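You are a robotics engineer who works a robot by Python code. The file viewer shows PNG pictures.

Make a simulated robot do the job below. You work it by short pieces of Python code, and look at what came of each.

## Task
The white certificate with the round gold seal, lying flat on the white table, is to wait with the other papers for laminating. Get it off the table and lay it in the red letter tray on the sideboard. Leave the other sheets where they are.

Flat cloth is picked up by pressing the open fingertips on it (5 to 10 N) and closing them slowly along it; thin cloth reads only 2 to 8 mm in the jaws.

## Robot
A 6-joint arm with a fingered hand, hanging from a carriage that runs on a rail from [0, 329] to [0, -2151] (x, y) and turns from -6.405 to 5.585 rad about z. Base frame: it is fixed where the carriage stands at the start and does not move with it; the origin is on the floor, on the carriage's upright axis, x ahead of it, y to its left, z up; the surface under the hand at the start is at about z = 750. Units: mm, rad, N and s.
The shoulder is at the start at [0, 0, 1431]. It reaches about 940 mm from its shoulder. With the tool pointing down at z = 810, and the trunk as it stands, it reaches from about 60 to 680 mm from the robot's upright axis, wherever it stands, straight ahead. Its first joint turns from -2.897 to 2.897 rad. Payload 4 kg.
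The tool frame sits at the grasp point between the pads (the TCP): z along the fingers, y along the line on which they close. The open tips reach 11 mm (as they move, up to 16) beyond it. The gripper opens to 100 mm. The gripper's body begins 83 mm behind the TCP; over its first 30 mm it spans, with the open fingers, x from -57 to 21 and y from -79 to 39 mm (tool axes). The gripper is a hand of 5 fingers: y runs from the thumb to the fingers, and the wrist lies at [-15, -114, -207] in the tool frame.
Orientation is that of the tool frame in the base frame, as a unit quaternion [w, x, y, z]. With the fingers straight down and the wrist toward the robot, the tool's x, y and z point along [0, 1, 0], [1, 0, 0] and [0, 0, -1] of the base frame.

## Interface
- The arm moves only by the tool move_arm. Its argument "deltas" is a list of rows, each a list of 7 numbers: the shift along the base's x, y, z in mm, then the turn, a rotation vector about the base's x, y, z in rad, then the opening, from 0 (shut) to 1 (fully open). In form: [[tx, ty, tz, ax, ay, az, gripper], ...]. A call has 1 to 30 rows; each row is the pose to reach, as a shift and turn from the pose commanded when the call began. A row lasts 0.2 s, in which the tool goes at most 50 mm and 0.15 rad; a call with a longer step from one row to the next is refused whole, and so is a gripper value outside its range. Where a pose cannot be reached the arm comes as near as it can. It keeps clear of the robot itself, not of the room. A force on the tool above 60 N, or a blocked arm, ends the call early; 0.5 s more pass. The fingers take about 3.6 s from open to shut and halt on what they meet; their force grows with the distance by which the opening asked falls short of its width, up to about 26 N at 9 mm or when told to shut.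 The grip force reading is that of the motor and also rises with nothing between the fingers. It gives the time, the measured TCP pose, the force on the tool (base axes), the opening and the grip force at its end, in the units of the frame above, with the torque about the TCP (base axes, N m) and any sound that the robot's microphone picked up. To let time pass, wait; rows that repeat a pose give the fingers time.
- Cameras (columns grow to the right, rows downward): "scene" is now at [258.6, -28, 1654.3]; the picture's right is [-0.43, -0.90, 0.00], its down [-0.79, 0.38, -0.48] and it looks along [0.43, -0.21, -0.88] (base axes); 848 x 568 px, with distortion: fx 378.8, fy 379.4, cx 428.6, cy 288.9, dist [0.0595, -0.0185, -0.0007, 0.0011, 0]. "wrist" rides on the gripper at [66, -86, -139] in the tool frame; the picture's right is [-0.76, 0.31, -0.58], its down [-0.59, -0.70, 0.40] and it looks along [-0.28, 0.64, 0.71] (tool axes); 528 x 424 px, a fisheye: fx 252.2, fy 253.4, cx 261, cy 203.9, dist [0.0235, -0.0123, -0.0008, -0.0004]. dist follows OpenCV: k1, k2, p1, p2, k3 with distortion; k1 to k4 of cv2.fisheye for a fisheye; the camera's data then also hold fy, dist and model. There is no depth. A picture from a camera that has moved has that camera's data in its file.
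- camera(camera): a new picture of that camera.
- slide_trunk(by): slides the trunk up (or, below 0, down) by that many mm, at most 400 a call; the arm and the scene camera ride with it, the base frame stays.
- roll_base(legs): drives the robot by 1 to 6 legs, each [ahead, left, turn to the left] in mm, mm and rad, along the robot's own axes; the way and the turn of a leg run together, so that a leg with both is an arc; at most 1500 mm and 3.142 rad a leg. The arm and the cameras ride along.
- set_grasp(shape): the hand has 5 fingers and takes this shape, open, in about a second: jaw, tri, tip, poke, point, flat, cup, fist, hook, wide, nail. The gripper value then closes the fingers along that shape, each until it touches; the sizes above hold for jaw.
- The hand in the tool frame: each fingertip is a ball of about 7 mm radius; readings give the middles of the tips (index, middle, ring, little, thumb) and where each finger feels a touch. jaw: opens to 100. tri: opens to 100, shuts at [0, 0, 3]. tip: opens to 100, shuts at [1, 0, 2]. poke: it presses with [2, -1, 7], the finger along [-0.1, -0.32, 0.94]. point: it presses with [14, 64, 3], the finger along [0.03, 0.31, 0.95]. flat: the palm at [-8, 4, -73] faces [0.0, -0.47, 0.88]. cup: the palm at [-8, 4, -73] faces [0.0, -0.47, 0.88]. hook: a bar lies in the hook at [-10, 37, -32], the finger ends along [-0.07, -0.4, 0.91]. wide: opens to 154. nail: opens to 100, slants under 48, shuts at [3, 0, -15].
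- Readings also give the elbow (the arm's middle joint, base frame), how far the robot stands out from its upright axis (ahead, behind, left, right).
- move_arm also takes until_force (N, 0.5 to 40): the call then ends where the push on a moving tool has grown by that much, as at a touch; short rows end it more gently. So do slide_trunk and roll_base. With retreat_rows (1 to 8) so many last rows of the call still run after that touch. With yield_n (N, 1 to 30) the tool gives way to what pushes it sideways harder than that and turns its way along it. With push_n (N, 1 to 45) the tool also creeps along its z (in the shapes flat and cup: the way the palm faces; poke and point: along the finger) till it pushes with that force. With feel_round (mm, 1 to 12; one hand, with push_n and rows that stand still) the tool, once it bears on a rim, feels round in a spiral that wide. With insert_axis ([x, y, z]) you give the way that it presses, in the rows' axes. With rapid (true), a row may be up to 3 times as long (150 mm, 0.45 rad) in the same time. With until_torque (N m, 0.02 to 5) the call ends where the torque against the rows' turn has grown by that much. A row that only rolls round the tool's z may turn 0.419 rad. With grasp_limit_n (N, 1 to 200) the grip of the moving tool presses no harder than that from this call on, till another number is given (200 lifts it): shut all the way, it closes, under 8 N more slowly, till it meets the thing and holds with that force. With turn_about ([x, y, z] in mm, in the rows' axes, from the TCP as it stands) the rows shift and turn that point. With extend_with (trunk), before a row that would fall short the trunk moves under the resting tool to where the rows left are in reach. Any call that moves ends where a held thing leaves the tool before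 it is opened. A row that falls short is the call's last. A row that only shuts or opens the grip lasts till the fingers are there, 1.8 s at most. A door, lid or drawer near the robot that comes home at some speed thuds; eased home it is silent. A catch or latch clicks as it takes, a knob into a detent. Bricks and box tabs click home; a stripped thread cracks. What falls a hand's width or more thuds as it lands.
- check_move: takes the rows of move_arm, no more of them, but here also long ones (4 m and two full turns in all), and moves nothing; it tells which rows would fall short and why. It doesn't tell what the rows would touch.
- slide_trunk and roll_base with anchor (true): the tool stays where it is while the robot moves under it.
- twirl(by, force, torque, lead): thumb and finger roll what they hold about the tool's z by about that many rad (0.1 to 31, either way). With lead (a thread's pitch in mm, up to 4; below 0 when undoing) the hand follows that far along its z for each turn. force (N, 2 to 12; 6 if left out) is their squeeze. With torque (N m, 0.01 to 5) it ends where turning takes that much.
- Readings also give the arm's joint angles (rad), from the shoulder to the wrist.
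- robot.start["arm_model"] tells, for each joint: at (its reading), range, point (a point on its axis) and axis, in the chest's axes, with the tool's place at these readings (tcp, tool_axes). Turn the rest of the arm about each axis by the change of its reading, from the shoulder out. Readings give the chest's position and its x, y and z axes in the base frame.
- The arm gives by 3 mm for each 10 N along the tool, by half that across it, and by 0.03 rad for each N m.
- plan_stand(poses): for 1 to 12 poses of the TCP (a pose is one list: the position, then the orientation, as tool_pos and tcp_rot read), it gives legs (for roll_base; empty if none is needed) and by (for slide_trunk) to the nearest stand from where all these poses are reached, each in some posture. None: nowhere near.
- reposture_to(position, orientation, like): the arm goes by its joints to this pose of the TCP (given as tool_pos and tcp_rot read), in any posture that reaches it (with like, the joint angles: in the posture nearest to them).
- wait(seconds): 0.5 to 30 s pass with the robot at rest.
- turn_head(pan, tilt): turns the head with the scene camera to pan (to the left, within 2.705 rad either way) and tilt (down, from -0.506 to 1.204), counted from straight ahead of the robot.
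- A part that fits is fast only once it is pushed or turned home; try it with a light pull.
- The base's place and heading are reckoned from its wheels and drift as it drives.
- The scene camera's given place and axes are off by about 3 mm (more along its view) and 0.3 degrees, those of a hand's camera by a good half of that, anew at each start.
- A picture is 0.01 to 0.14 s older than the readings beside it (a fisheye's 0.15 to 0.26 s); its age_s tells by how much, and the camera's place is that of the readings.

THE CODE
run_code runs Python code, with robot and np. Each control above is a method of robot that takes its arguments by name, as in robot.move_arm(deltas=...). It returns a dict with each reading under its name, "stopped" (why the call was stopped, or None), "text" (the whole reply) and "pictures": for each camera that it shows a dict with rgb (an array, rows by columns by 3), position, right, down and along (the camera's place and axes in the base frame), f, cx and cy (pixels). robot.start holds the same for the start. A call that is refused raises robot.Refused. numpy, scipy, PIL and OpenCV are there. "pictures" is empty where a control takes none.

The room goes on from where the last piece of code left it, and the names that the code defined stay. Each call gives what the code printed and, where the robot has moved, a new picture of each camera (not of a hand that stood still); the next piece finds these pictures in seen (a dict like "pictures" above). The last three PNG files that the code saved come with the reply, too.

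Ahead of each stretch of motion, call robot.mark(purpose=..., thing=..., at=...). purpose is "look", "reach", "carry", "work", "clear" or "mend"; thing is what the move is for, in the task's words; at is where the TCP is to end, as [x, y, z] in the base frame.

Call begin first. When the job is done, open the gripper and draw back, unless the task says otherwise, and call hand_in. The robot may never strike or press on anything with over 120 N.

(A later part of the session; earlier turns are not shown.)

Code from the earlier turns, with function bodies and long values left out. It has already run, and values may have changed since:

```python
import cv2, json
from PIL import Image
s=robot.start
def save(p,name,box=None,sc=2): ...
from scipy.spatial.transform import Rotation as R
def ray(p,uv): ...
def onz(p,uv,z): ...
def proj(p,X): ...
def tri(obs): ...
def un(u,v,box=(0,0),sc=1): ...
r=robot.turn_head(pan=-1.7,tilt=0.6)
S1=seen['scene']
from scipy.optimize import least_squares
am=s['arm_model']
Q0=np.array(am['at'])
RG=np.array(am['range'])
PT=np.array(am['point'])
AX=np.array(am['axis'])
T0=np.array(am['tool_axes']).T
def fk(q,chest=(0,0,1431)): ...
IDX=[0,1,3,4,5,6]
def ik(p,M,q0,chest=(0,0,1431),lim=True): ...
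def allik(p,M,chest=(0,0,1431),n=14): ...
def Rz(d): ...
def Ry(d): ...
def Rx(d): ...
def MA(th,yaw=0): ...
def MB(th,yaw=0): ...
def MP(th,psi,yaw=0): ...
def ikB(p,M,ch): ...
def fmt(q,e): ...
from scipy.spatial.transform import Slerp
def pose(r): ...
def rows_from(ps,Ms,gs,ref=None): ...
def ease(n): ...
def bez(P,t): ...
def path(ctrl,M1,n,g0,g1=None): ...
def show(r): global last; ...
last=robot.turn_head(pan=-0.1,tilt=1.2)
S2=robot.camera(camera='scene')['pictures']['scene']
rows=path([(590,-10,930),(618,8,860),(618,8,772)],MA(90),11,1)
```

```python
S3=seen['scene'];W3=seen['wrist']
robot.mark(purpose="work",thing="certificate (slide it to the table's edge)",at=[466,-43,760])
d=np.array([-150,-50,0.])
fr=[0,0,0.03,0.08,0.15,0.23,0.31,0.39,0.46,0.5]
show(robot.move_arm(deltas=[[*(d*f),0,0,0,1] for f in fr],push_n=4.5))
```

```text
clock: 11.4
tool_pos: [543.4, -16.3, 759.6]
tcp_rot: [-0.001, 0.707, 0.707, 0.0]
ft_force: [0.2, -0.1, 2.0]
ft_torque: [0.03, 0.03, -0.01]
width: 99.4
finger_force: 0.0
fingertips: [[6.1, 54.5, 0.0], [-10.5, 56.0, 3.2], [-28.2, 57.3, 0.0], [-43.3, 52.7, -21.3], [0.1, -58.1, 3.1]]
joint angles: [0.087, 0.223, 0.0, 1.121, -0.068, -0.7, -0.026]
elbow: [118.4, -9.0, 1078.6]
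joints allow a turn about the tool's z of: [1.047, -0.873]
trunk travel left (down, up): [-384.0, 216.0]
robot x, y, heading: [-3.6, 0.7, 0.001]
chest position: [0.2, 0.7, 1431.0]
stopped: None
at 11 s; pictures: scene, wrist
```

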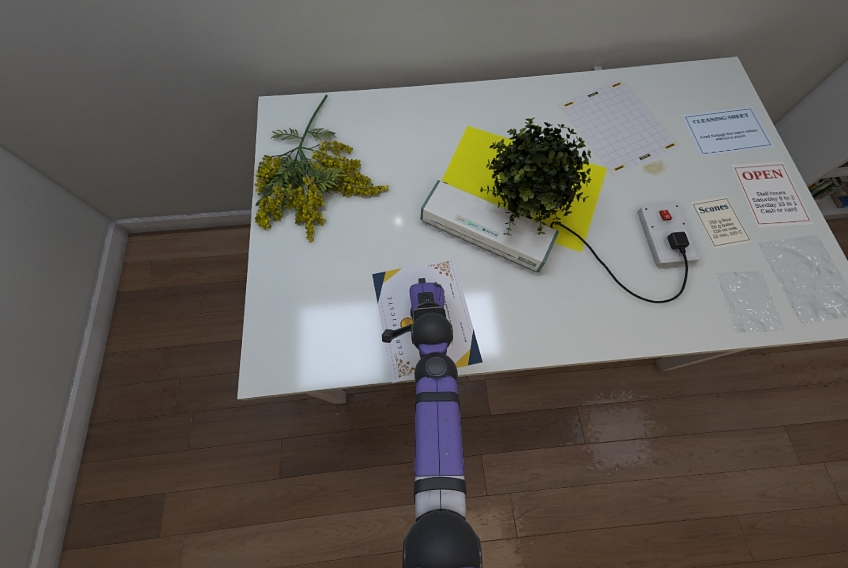

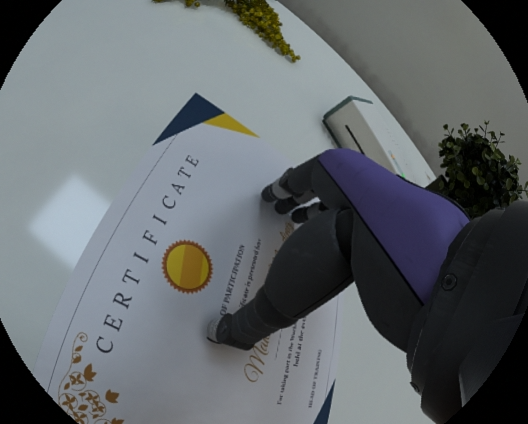

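```python
d=np.array([-75,-27,0.])
show(robot.move_arm(deltas=[[*(d*f),0,0,0,1] for f in ease(7)],push_n=4))
S4=robot.camera(camera='scene')['pictures']['scene']
def topview(p,z,xr,yr,sc=2,name='a.png',grid=50):
    xs=np.arange(xr[1],xr[0],-1/sc);ys=np.arange(yr[1],yr[0],-1/sc)
    X,Y=np.meshgrid(xs,ys,indexing='ij')
    c=(np.c_[X.ravel(),Y.ravel(),np.full(X.size,z)]-p['position'])@np.array([p['right'],p['down'],p['along']]).T
    k=p['dist']
    if p['model']=='fisheye':
        rr=np.hypot(c[:,0],c[:,1])+1e-9;th=np.arctan2(rr,c[:,2]);td=th*(1+k[0]*th**2+k[1]*th**4+k[2]*th**6+k[3]*th**8);a=c[:,0]/rr*td;b=c[:,1]/rr*td
    else:
        x=c[:,0]/c[:,2];y=c[:,1]/c[:,2];r2=x*x+y*y;f=1+k[0]*r2+k[1]*r2*r2
        a=x*f+2*k[2]*x*y+k[3]*(r2+2*x*x);b=y*f+k[2]*(r2+2*y*y)+2*k[3]*x*y
    im=cv2.remap(p['rgb'],(a*p['f']+p['cx']).reshape(X.shape).astype('f4'),(b*p['fy']+p['cy']).reshape(X.shape).astype('f4'),cv2.INTER_CUBIC)
    for x in range(int(np.ceil(xr[0]/grid))*grid,xr[1],grid):
        v=int((xr[1]-x)*sc);cv2.putText(im,str(x),(2,v+4),0,.45,(0,255,0),1)
        for y in range(int(np.ceil(yr[0]/grid))*grid,yr[1],grid):
            u=int((yr[1]-y)*sc);cv2.drawMarker(im,(u,v),(0,255,0),0,7,1);cv2.putText(im,str(y),(u-15,12),0,.45,(0,255,0),1)
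    Image.fromarray(im).save(name)
topview(S4,750,(250,700),(-280,170),2,'a.png')
topview(S2,750,(250,800),(-280,170),2,'b.png')
topview(robot.camera(camera='wrist')['pictures']['wrist'],750,(250,700),(-280,170),2,'c.png')
```

```text
clock: 13.4
tool_pos: [467.0, -45.3, 759.9]
tcp_rot: [0.0, 0.707, 0.707, 0.0]
ft_force: [0.5, -0.4, 3.4]
ft_torque: [0.0, 0.01, 0.04]
width: 97.9
finger_force: 0.0
fingertips: [[6.1, 54.5, 0.0], [-11.0, 57.9, 3.3], [-28.2, 57.3, 0.0], [-43.3, 52.7, -21.3], [-0.3, -57.3, 2.6]]
joint angles: [0.202, 0.01, 0.0, 1.386, -0.166, -0.75, -0.049]
elbow: [40.5, -7.9, 1058.7]
joints allow a turn about the tool's z of: [1.745, -1.222]
trunk travel left (down, up): [-384.0, 216.0]
robot x, y, heading: [-3.6, 0.7, 0.001]
chest position: [0.1, 0.6, 1431.0]
stopped: None
at 13 s; pictures: scene, wrist, a.png, b.png, c.png
```

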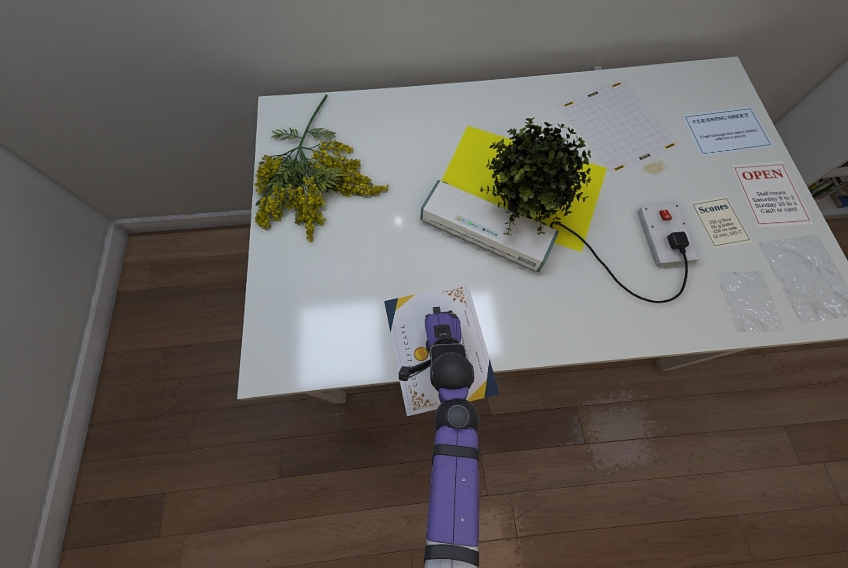

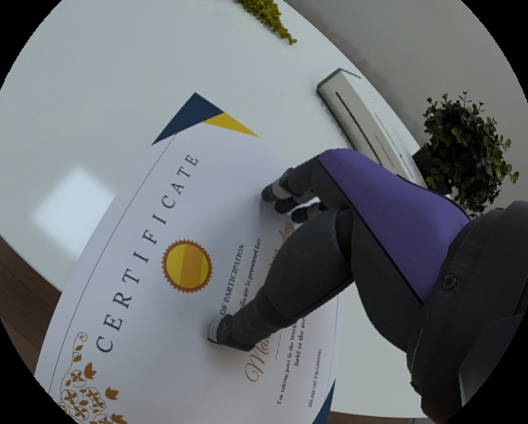

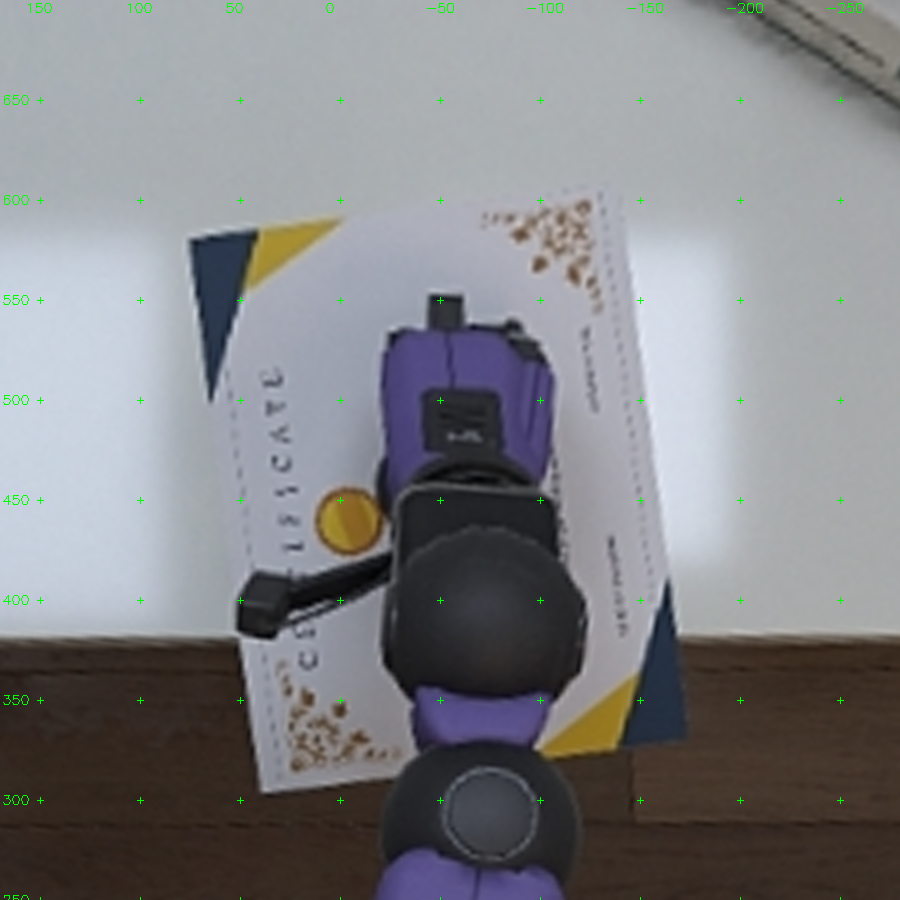

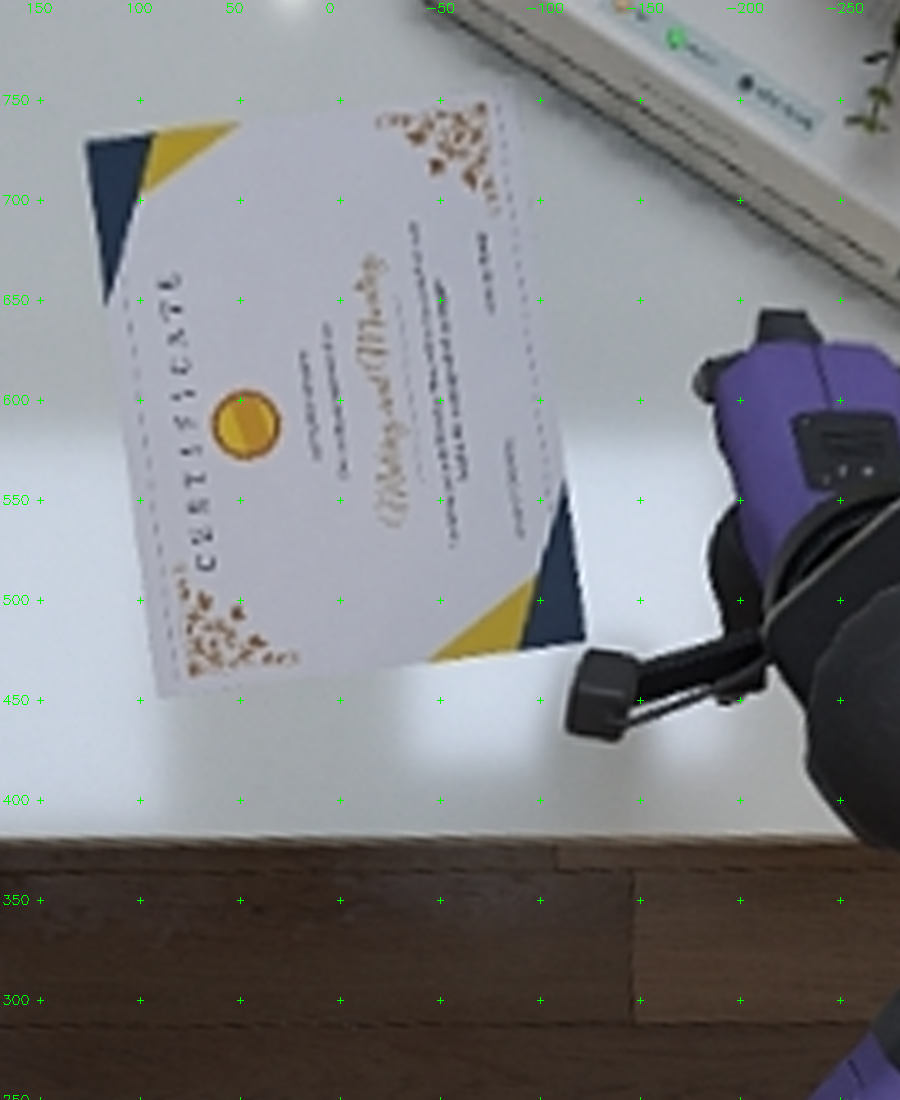

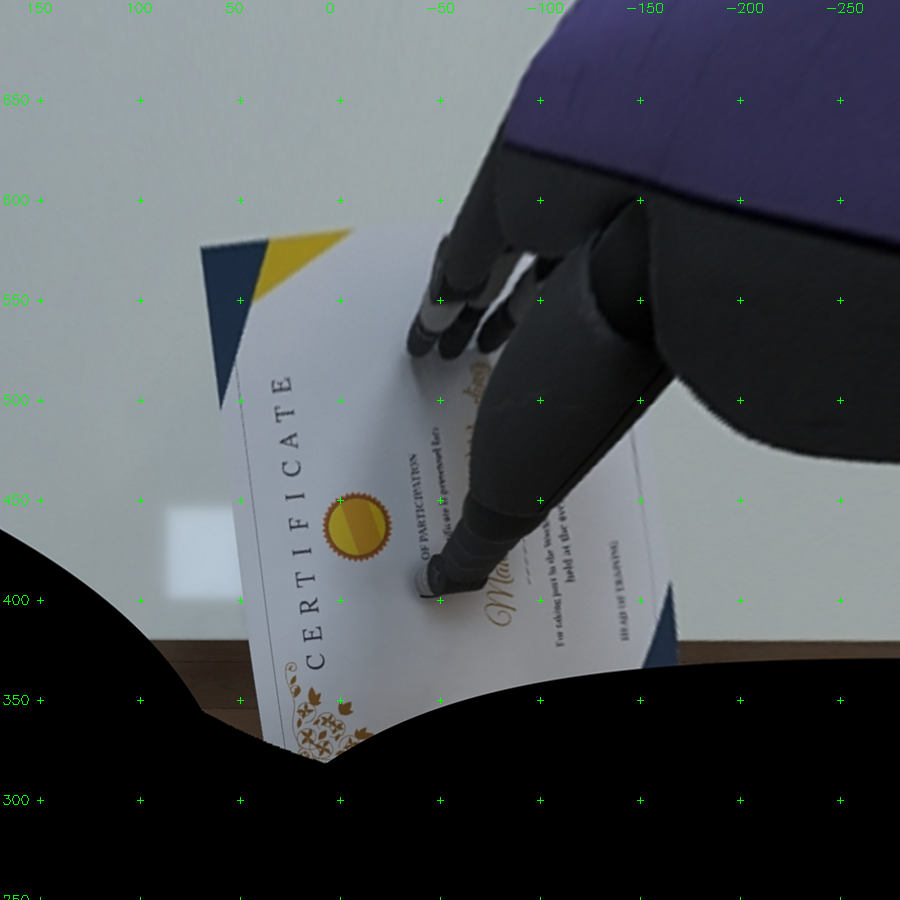

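```python
yaw=7.3;u=Rz(yaw)@np.array([1,0,0.])
Pg=np.array([352,-63,750.]);Mg=MB(3,yaw);Ppre=Pg-62*u
p0,M0=pose(last);q0=np.array(last['joint angles'])
q1,e=ikB(Ppre,Mg,np.array([0,0,1431]));print(q1,e,ikB(Pg,Mg,np.array([0,0,1431])))
def hull(g):
    a=7+50*g
    return np.array([[6,a,3],[-11,a,7],[-28,a,3],[-43,a,-15],[0,-a,6],[14,a*.4+38,-35],[-50,a*.4+38,-45],[14,40,-90],[-50,40,-90],[14,-72,-100],[66,-86,-130],[0,-a*.3-45,-40]],float)
def clear(p,M,g):
    H=p+hull(g)@M.T
    return np.min(np.hypot(np.maximum(0,(317-0.128*(H[:,1]+67)).clip(303,381)-H[:,0]),np.maximum(0,H[:,2]-750)))-8
n=28
tt=np.arange(1,n+1)/n
w=np.minimum(1,np.minimum((np.arange(n)-0.6).clip(0)/2.5,(n-np.arange(n)-.3)/3));w=np.cumsum(w)/w.sum()
ctrl=[p0,p0+[0,0,120],[380,-60,860],[265,-75,860],Ppre+[-28,-3,45],Ppre]
ps=[bez(ctrl,t) for t in ease(n)]
Ms=[fk(q0+(q1-q0)*t)[1] for t in w];Ms[-1]=Mg;Ms[0]=M0
gs=[1-0.4*min(1,max(0,(t-.15)/.6)) for t in tt]
q=q0;pp,MM=p0,M0
for p,M,g in zip(ps,Ms,gs):
    q,e=ik(p,M,q);print(p.round(0),q.round(2),round(e,1),'step',round(np.linalg.norm(p-pp)),round(R.from_matrix(M@MM.T).magnitude(),3),'clr',round(clear(p,M,g)));pp,MM=p,M
rows=rows_from(ps,Ms,gs)
print(robot.check_move(deltas=rows)['text'])
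```

```text
[ 1.328 -0.405  0.     1.349 -1.038 -0.488  2.421] 7.024968164483447e-13 (array([ 0.742, -0.334,  0.   ,  1.361, -0.659, -0.299,  2.715]), np.float64(1.534860485277585e-13))
[467. -45. 767.] [ 0.21  0.01  0.    1.41 -0.17 -0.78 -0.04] 0.0 step 7 0.0 clr 2
[466. -45. 776.] [ 0.21 -0.    0.    1.45 -0.18 -0.8  -0.02] 0.0 step 9 0.018 clr 11
[465. -46. 787.] [ 0.22 -0.01  0.    1.49 -0.2  -0.84  0.05] 0.0 step 11 0.065 clr 21
[462. -46. 799.] [ 0.24 -0.02  0.    1.54 -0.23 -0.88  0.18] 0.0 step 12 0.113 clr 31
[458. -47. 810.] [ 0.27 -0.04  0.    1.59 -0.27 -0.92  0.31] 0.0 step 12 0.118 clr 41
[451. -48. 821.] [ 0.3  -0.06  0.    1.64 -0.32 -0.95  0.45] 0.0 step 13 0.119 clr 50
[443. -49. 831.] [ 0.34 -0.08  0.    1.69 -0.38 -0.97  0.59] 0.0 step 13 0.12 clr 56
[432. -51. 839.] [ 0.38 -0.11  0.    1.73 -0.44 -0.99  0.74] 0.0 step 13 0.121 clr 61
[419. -53. 845.] [ 0.43 -0.14  0.    1.77 -0.52 -1.    0.88] 0.0 step 14 0.122 clr 63
[405. -55. 849.] [ 0.49 -0.18  0.    1.81 -0.59 -1.    1.02] 0.0 step 15 0.123 clr 64
[389. -57. 851.] [ 0.56 -0.21  0.    1.84 -0.67 -0.99  1.15] 0.0 step 16 0.123 clr 63
[372. -60. 851.] [ 0.63 -0.25  0.    1.87 -0.75 -0.97  1.27] 0.0 step 17 0.124 clr 60
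[355. -62. 850.] [ 0.72 -0.29  0.    1.88 -0.82 -0.95  1.38] 0.0 step 17 0.125 clr 55
[339. -64. 846.] [ 0.81 -0.33  0.    1.88 -0.89 -0.92  1.47] 0.0 step 17 0.126 clr 50
[324. -66. 842.] [ 0.9  -0.36  0.    1.88 -0.95 -0.89  1.55] 0.0 step 16 0.126 clr 42
[311. -68. 835.] [ 0.99 -0.38  0.    1.86 -1.01 -0.86  1.62] 0.0 step 15 0.127 clr 37
[300. -70. 828.] [ 1.08 -0.4   0.    1.83 -1.05 -0.83  1.69] 0.0 step 13 0.128 clr 36
[291. -71. 820.] [ 1.17 -0.42  0.    1.79 -1.09 -0.81  1.74] 0.0 step 12 0.128 clr 33
[285. -72. 811.] [ 1.24 -0.43  0.    1.74 -1.11 -0.78  1.8 ] 0.0 step 11 0.129 clr 32
[281. -72. 802.] [ 1.3  -0.43  0.    1.69 -1.13 -0.76  1.86] 0.0 step 10 0.129 clr 30
[279. -72. 793.] [ 1.34 -0.43  0.    1.64 -1.13 -0.73  1.92] 0.0 step 9 0.13 clr 29
[279. -72. 784.] [ 1.36 -0.43  0.    1.58 -1.12 -0.7   1.99] 0.0 step 9 0.13 clr 28
[280. -72. 776.] [ 1.38 -0.43  0.    1.53 -1.11 -0.67  2.07] 0.0 step 8 0.13 clr 28
[282. -72. 768.] [ 1.38 -0.42  0.    1.48 -1.1  -0.63  2.15] 0.0 step 8 0.131 clr 27
[284. -72. 762.] [ 1.37 -0.42  0.    1.43 -1.08 -0.58  2.25] 0.0 step 7 0.131 clr 23
[287. -71. 757.] [ 1.36 -0.41  0.    1.39 -1.07 -0.54  2.34] 0.0 step 6 0.118 clr 19
[289. -71. 753.] [ 1.35 -0.41  0.    1.36 -1.05 -0.51  2.39] 0.0 step 5 0.074 clr 16
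[291. -71. 750.] [ 1.33 -0.4   0.    1.35 -1.04 -0.49  2.42] 0.0 step 3 0.031 clr 14
every row is in reach
fingertips at the last pose, as now bent (base frame): [[288.0, -76.0, 694.0], [289.0, -59.0, 691.0], [283.0, -43.0, 692.0], [261.0, -30.0, 697.0], [295.0, -69.0, 807.0]]
at 13 s; pictures: scene, wrist
```

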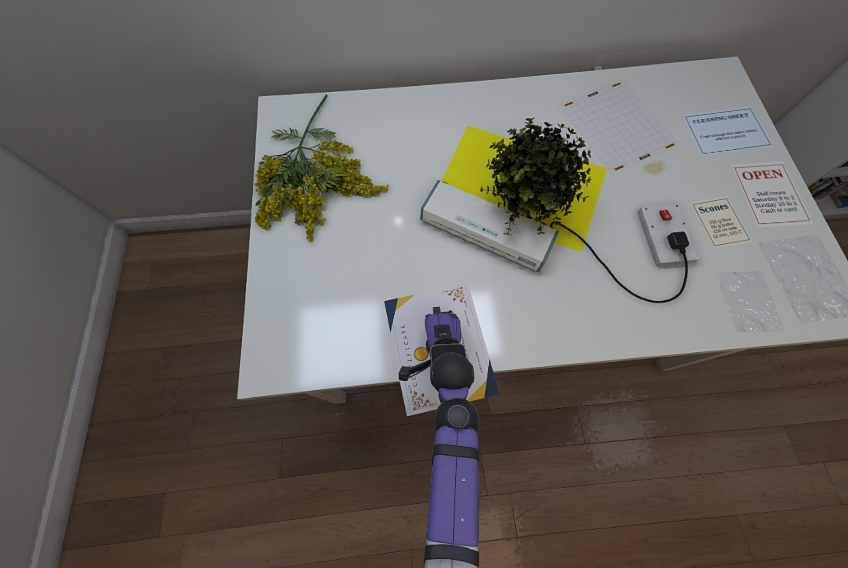

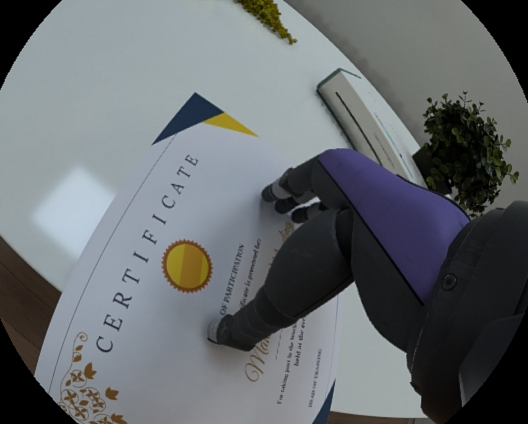

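```python
robot.mark(purpose="reach",thing="certificate (its overhanging edge)",at=Pg.tolist())
show(robot.move_arm(deltas=rows))
S5=robot.camera(camera='scene')['pictures']['scene'];W5=robot.camera(camera='wrist')['pictures']['wrist']
topview(S5,750,(200,650),(-280,170),2,'a.png');topview(W5,750,(200,650),(-280,170),2,'b.png');save(W5,'c.png',None,2)
```

```text
clock: 19.5
tool_pos: [289.2, -70.0, 748.3]
tcp_rot: [-0.517, 0.545, -0.478, 0.456]
ft_force: [-0.2, 0.6, -0.5]
ft_torque: [0.02, -0.01, 0.02]
width: 62.0
finger_force: 0.0
fingertips: [[6.7, 37.7, 3.9], [-11.1, 36.6, 3.7], [-27.6, 38.0, -0.4], [-43.3, 38.1, -14.3], [0.6, -37.3, 3.9]]
joint angles: [1.335, -0.407, 0.0, 1.346, -1.04, -0.489, 2.41]
elbow: [-23.9, 111.0, 1076.8]
joints allow a turn about the tool's z of: [0.524, -0.349]
trunk travel left (down, up): [-384.0, 216.0]
robot x, y, heading: [-3.6, 0.7, 0.001]
chest position: [-0.1, 0.5, 1431.0]
stopped: None
at 20 s; pictures: scene, wrist, a.png, b.png, c.png
```

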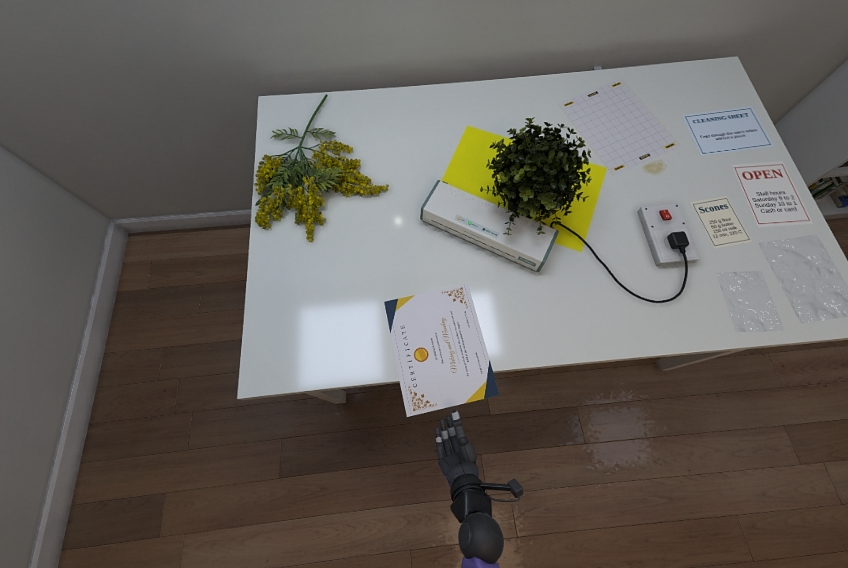

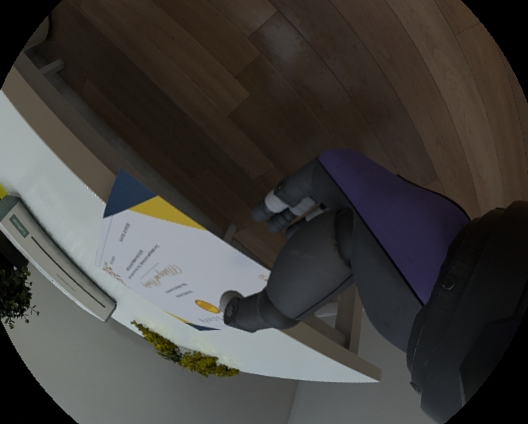

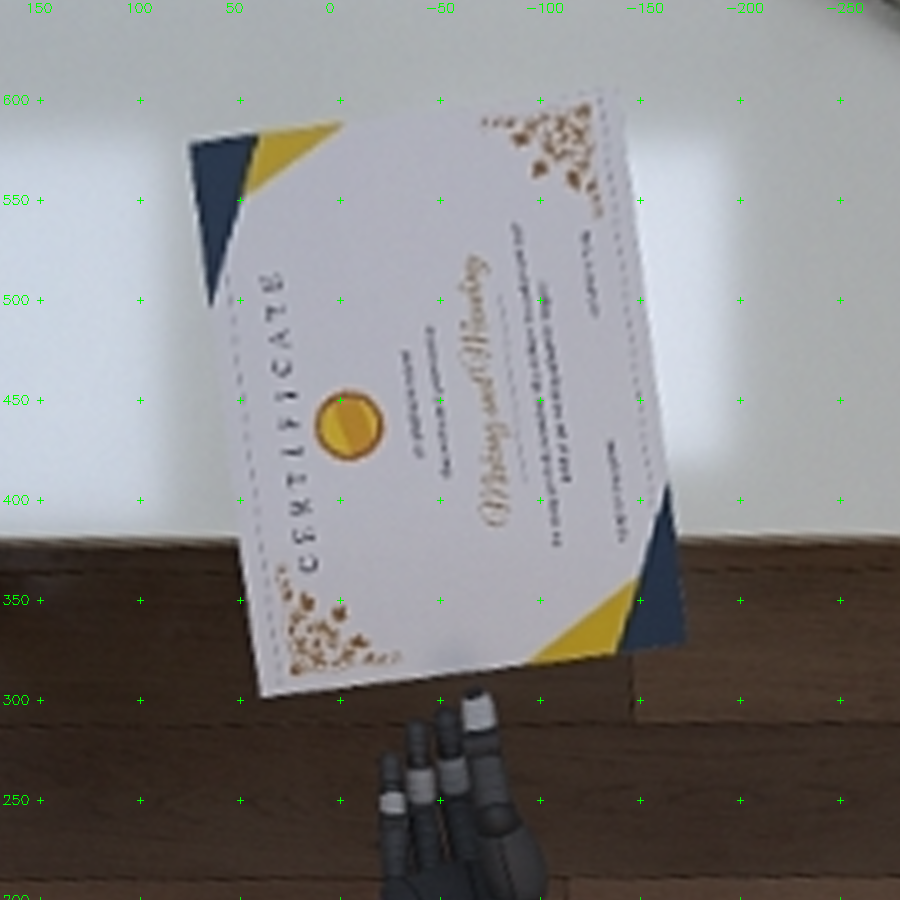

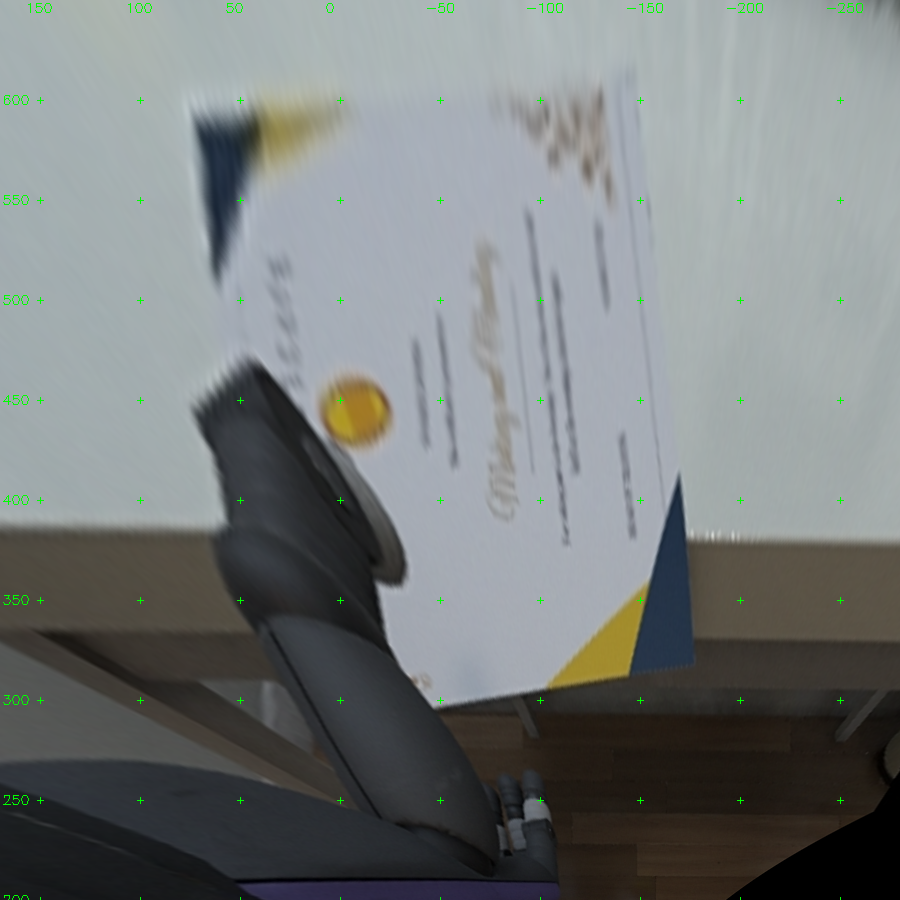

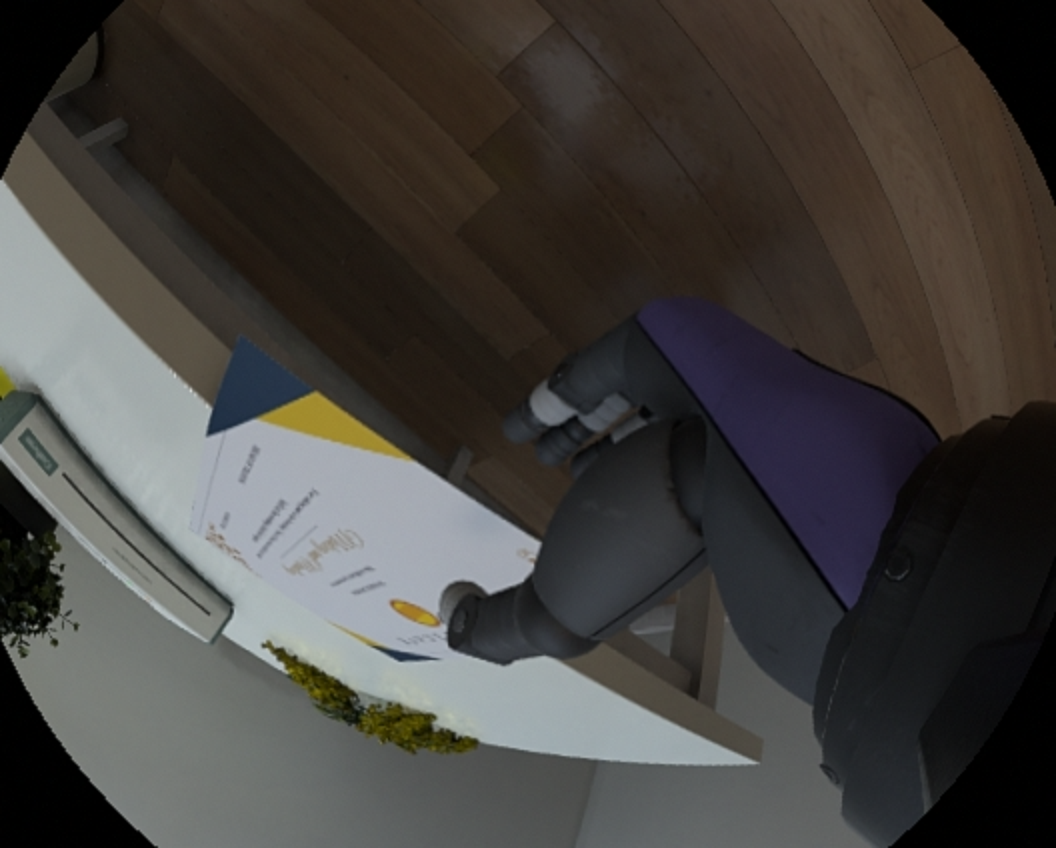

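```python
Pg=np.array([349,-62.5,750.]);Mg=MB(1,yaw)
ref=(Ppre,MB(3,yaw))
ts=ease(6)
rows=rows_from([Ppre+(Pg-Ppre)*t for t in ts]+[Pg,Pg],[MB(3-2*t,yaw) for t in ts]+[Mg,Mg],[.6,.6,.56,.51,.46,.41,0,0],ref)
show(robot.move_arm(deltas=rows,grasp_limit_n=15))
S6=robot.camera(camera='scene')['pictures']['scene'];W6=robot.camera(camera='wrist')['pictures']['wrist']
topview(S6,750,(200,650),(-280,170),2,'a.png');save(W6,'c.png',None,2)
```

```text
clock: 25.8
tool_pos: [348.2, -61.0, 748.7]
tcp_rot: [-0.527, 0.537, -0.469, 0.463]
ft_force: [0.2, 0.6, 0.3]
mean force: [0.08, -0.07, -0.25]
ft_torque: [-0.03, 0.0, 0.01]
width: 0.1
finger_force: 15.2
fingertips: [[5.9, 4.4, 1.4], [-12.1, 0.3, 4.1], [-26.9, -0.4, 1.3], [-42.8, 2.1, -12.4], [0.2, -7.9, 3.3]]
joint angles: [0.792, -0.332, 0.0, 1.318, -0.705, -0.251, 2.667]
elbow: [-62.4, 62.8, 1068.0]
joints allow a turn about the tool's z of: [0.349, -1.047]
trunk travel left (down, up): [-384.0, 216.0]
robot x, y, heading: [-3.6, 0.7, 0.001]
chest position: [-0.1, 0.6, 1431.0]
stopped: None
at 26 s; pictures: scene, wrist, a.png, c.png
```

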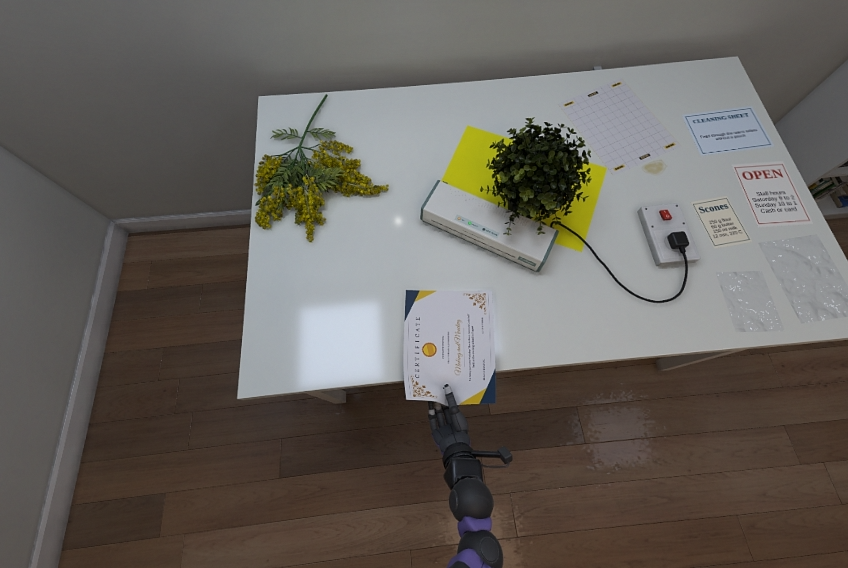

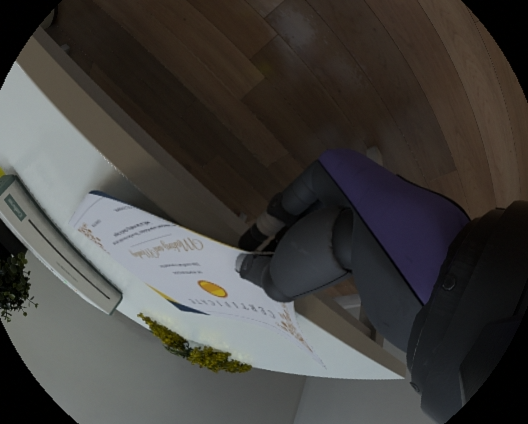

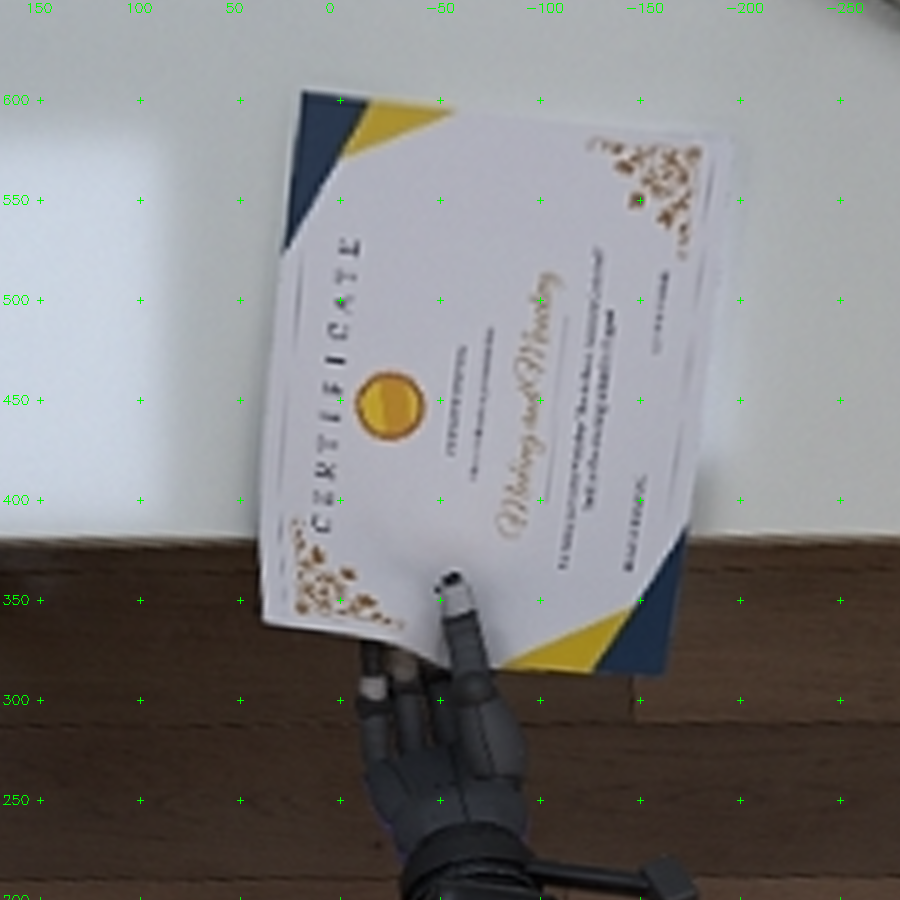

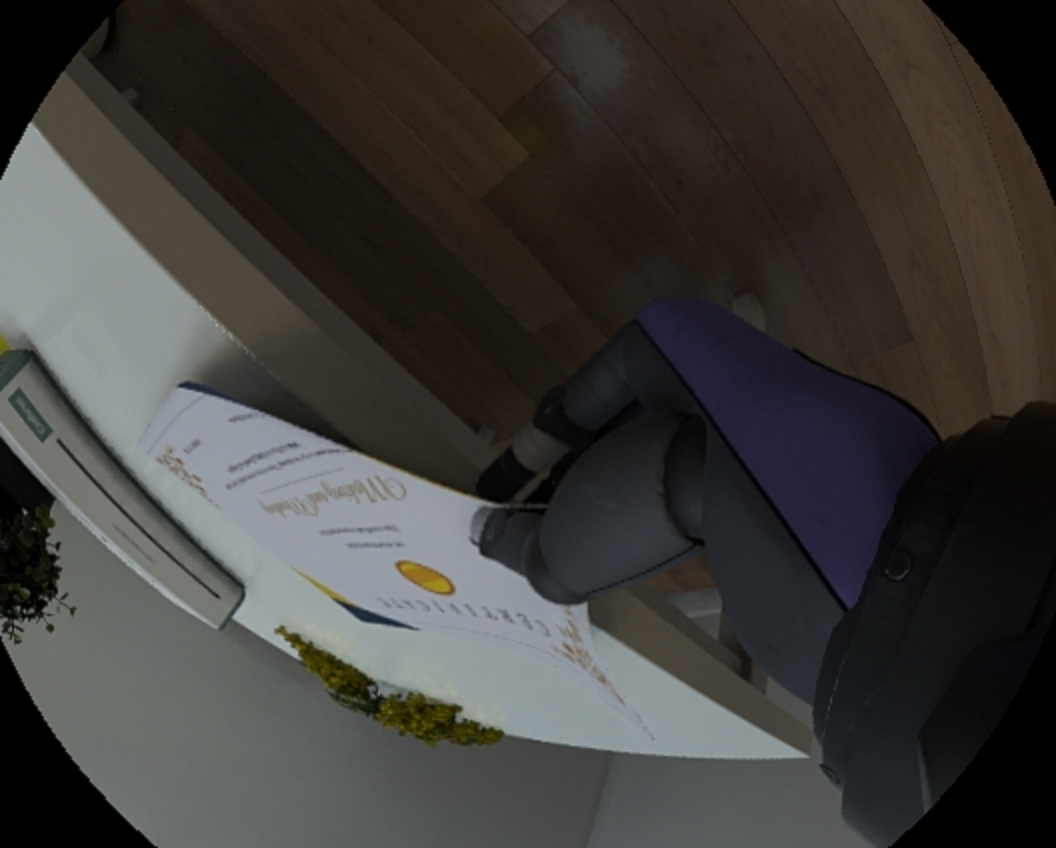

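```python
robot.mark(purpose="carry",thing="certificate",at=[349,-62,960])
show(robot.slide_trunk(by=210))
S7=robot.camera(camera='scene')['pictures']['scene'];W7=robot.camera(camera='wrist')['pictures']['wrist']
save(S7,'a.png',(370,260,550,460),5);save(W7,'c.png',None,2)
```

```text
clock: 28.9
tool_pos: [348.4, -62.3, 958.7]
tcp_rot: [-0.527, 0.537, -0.469, 0.463]
ft_force: [-0.4, 0.1, -0.7]
ft_torque: [0.01, 0.03, -0.03]
width: 0.1
finger_force: 15.0
fingertips: [[7.0, 4.5, 1.1], [-12.1, 0.3, 4.1], [-26.9, -0.4, 1.3], [-42.8, 2.1, -12.4], [0.9, -7.4, 3.7]]
joint angles: [0.792, -0.332, 0.0, 1.318, -0.705, -0.253, 2.667]
elbow: [-59.8, 59.8, 1277.0]
trunk travel left (down, up): [-594.0, 6.0]
robot x, y, heading: [-3.6, 0.7, 0.001]
chest position: [-0.3, 0.8, 1641.6]
stopped: None
at 29 s; pictures: scene, wrist, a.png, c.png
```

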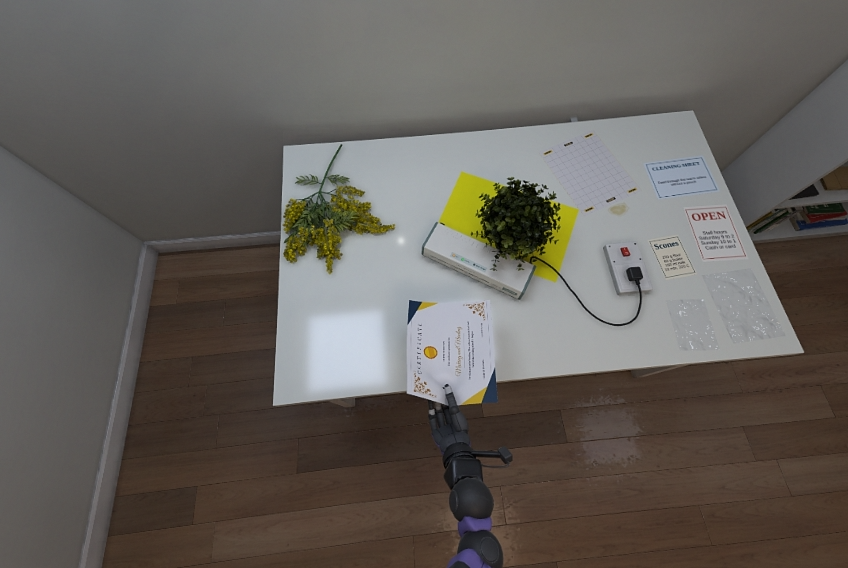

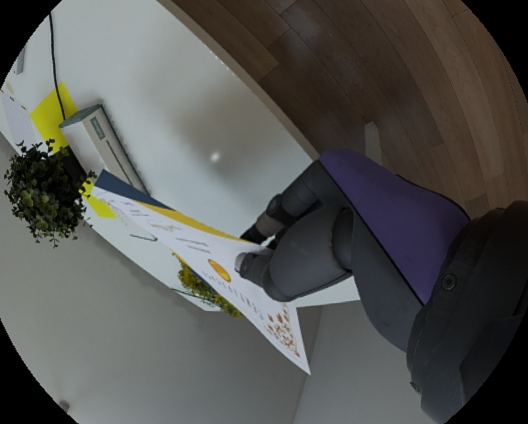

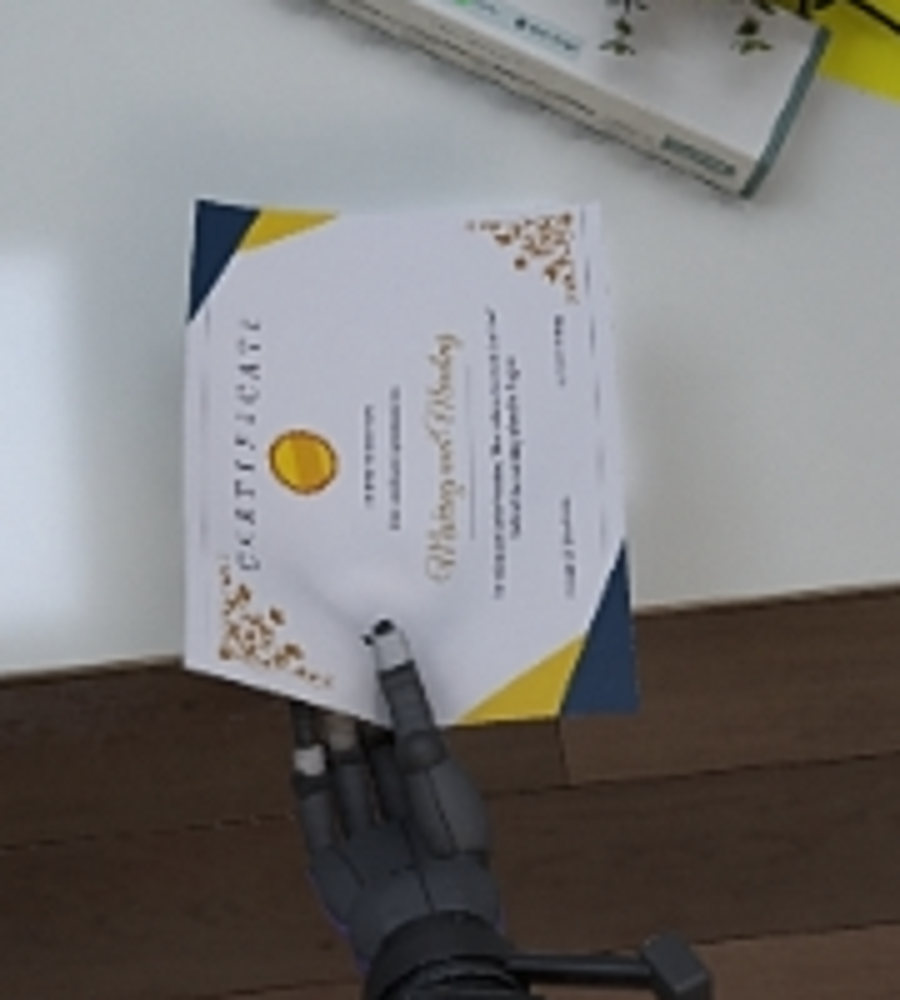

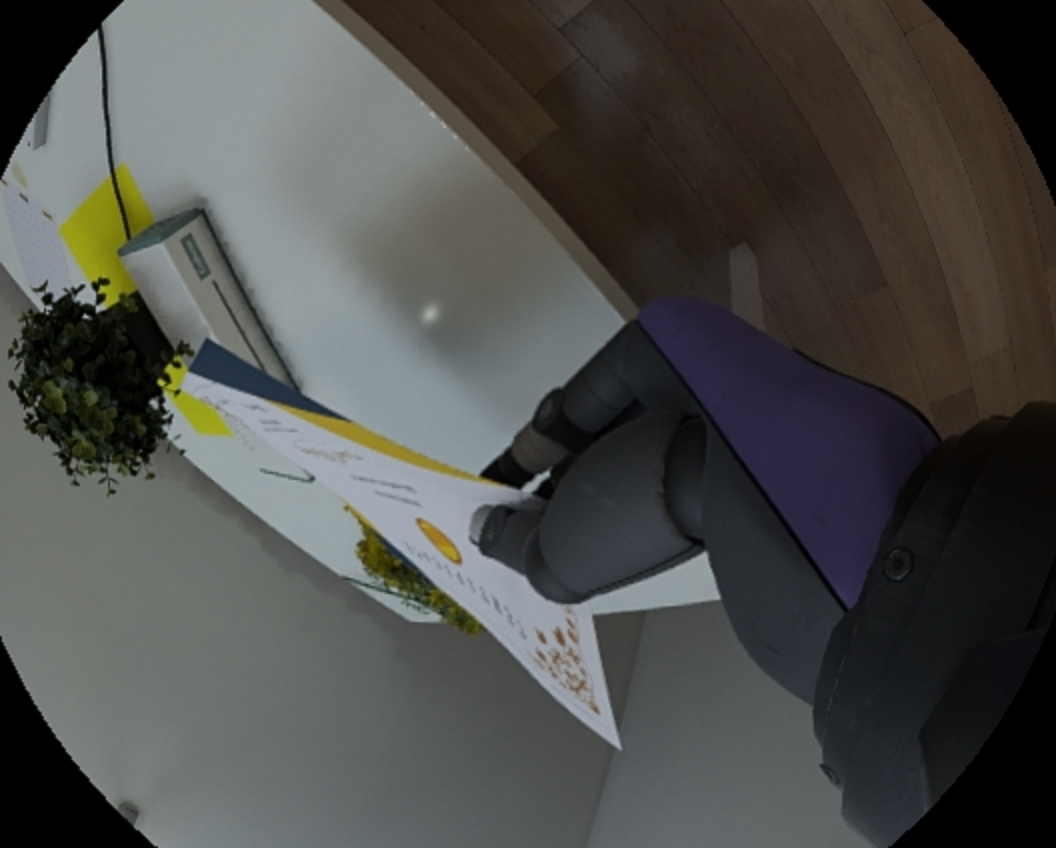

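```python
cs={'nearL':(184,667),'nearR':(640,712),'farR':(603,200),'farL':(196,200),'seal':(304,461)}
cw={'nearL':(621,749),'nearR':(207,338),'farR':(181,387),'farL':(425,577),'seal':(439,541)}
pt,Mt=pose(last);PC={}
for k in cs:
    X,e=tri([(S7,un(*cs[k],(370,260),5)),(W7,un(*cw[k],(0,0),2))]);PC[k]=X;print(k,X,e,X-pt)
for a,b in [('nearL','nearR'),('nearR','farR'),('farR','farL'),('farL','nearL')]: print(a,b,np.linalg.norm(PC[a]-PC[b]))
for z in (770,785,800):
    print(z,'front bottom',[onz(S1,un(*a,(270,160),10),z).round() for a in [(212,558),(818,537)]])
    print(z,'top',[onz(S1,un(*a,(270,160),10),z+75).round() for a in [(183,450),(812,441),(836,281),(262,298)]])
```

```text
nearL [ 347.665   32.089 1018.221] [2.3, 2.3] [-0.735 94.389 59.521]
nearR [ 310.074 -161.728 1001.59 ] [1.5, 1.5] [-38.326 -99.428  42.89 ]
farR [ 572.776 -201.913  912.756] [2.1, 2.1] [ 224.376 -139.613  -45.944]
farL [587.616  25.036 910.171] [13.0, 13.0] [239.216  87.336 -48.529]
seal [446.462 -30.424 937.299] [2.3, 2.3] [ 98.062  31.876 -21.401]
nearL nearR 198.1280701751208
nearR farR 280.21226926453477
farR farL 227.44857171138443
farL nearL 263.2508094194632
770 front bottom [array([  729., -2275.,   770.]), array([  378., -2266.,   770.])]
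770 top [array([  726., -2253.,   845.]), array([  371., -2228.,   845.]), array([  366., -2493.,   845.]), array([  720., -2500.,   845.])]
785 front bottom [array([  720., -2239.,   785.]), array([  375., -2230.,   785.])]
785 top [array([  717., -2215.,   860.]), array([  368., -2190.,   860.]), array([  363., -2451.,   860.]), array([  710., -2457.,   860.])]
800 front bottom [array([  712., -2203.,   800.]), array([  372., -2195.,   800.])]
800 top [array([  707., -2176.,   875.]), array([  365., -2152.,   875.]), array([  360., -2408.,   875.]), array([  701., -2415.,   875.])]
at 29 s; pictures: none, as the robot has not moved
```

```python
robot.mark(purpose="carry",thing="certificate to the red letter tray",at=[349,-1950,960])
show(robot.roll_base(legs=[[0,-1500,0],[0,-390,0]]))
S8=robot.camera(camera='scene')['pictures']['scene'];W8=robot.camera(camera='wrist')['pictures']['wrist']
save(W8,'c.png',None,2)
```

```text
clock: 38.6
tool_pos: [350.1, -1937.1, 959.2]
tcp_rot: [-0.53, 0.541, -0.465, 0.459]
ft_force: [0.6, 1.1, -0.9]
ft_torque: [0.03, 0.0, -0.01]
width: 0.1
finger_force: 14.8
fingertips: [[7.0, 4.5, 1.1], [-12.1, 0.3, 4.1], [-26.9, -0.4, 1.3], [-42.8, 2.1, -12.4], [0.9, -7.4, 3.7]]
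joint angles: [0.794, -0.332, 0.0, 1.319, -0.707, -0.253, 2.669]
elbow: [-60.4, -1818.7, 1276.8]
trunk travel left (down, up): [-594.0, 6.0]
robot x, y, heading: [2.0, -1884.6, 0.018]
chest position: [0.6, -1881.3, 1641.6]
stopped: None
at 39 s; pictures: scene, wrist, c.png
```

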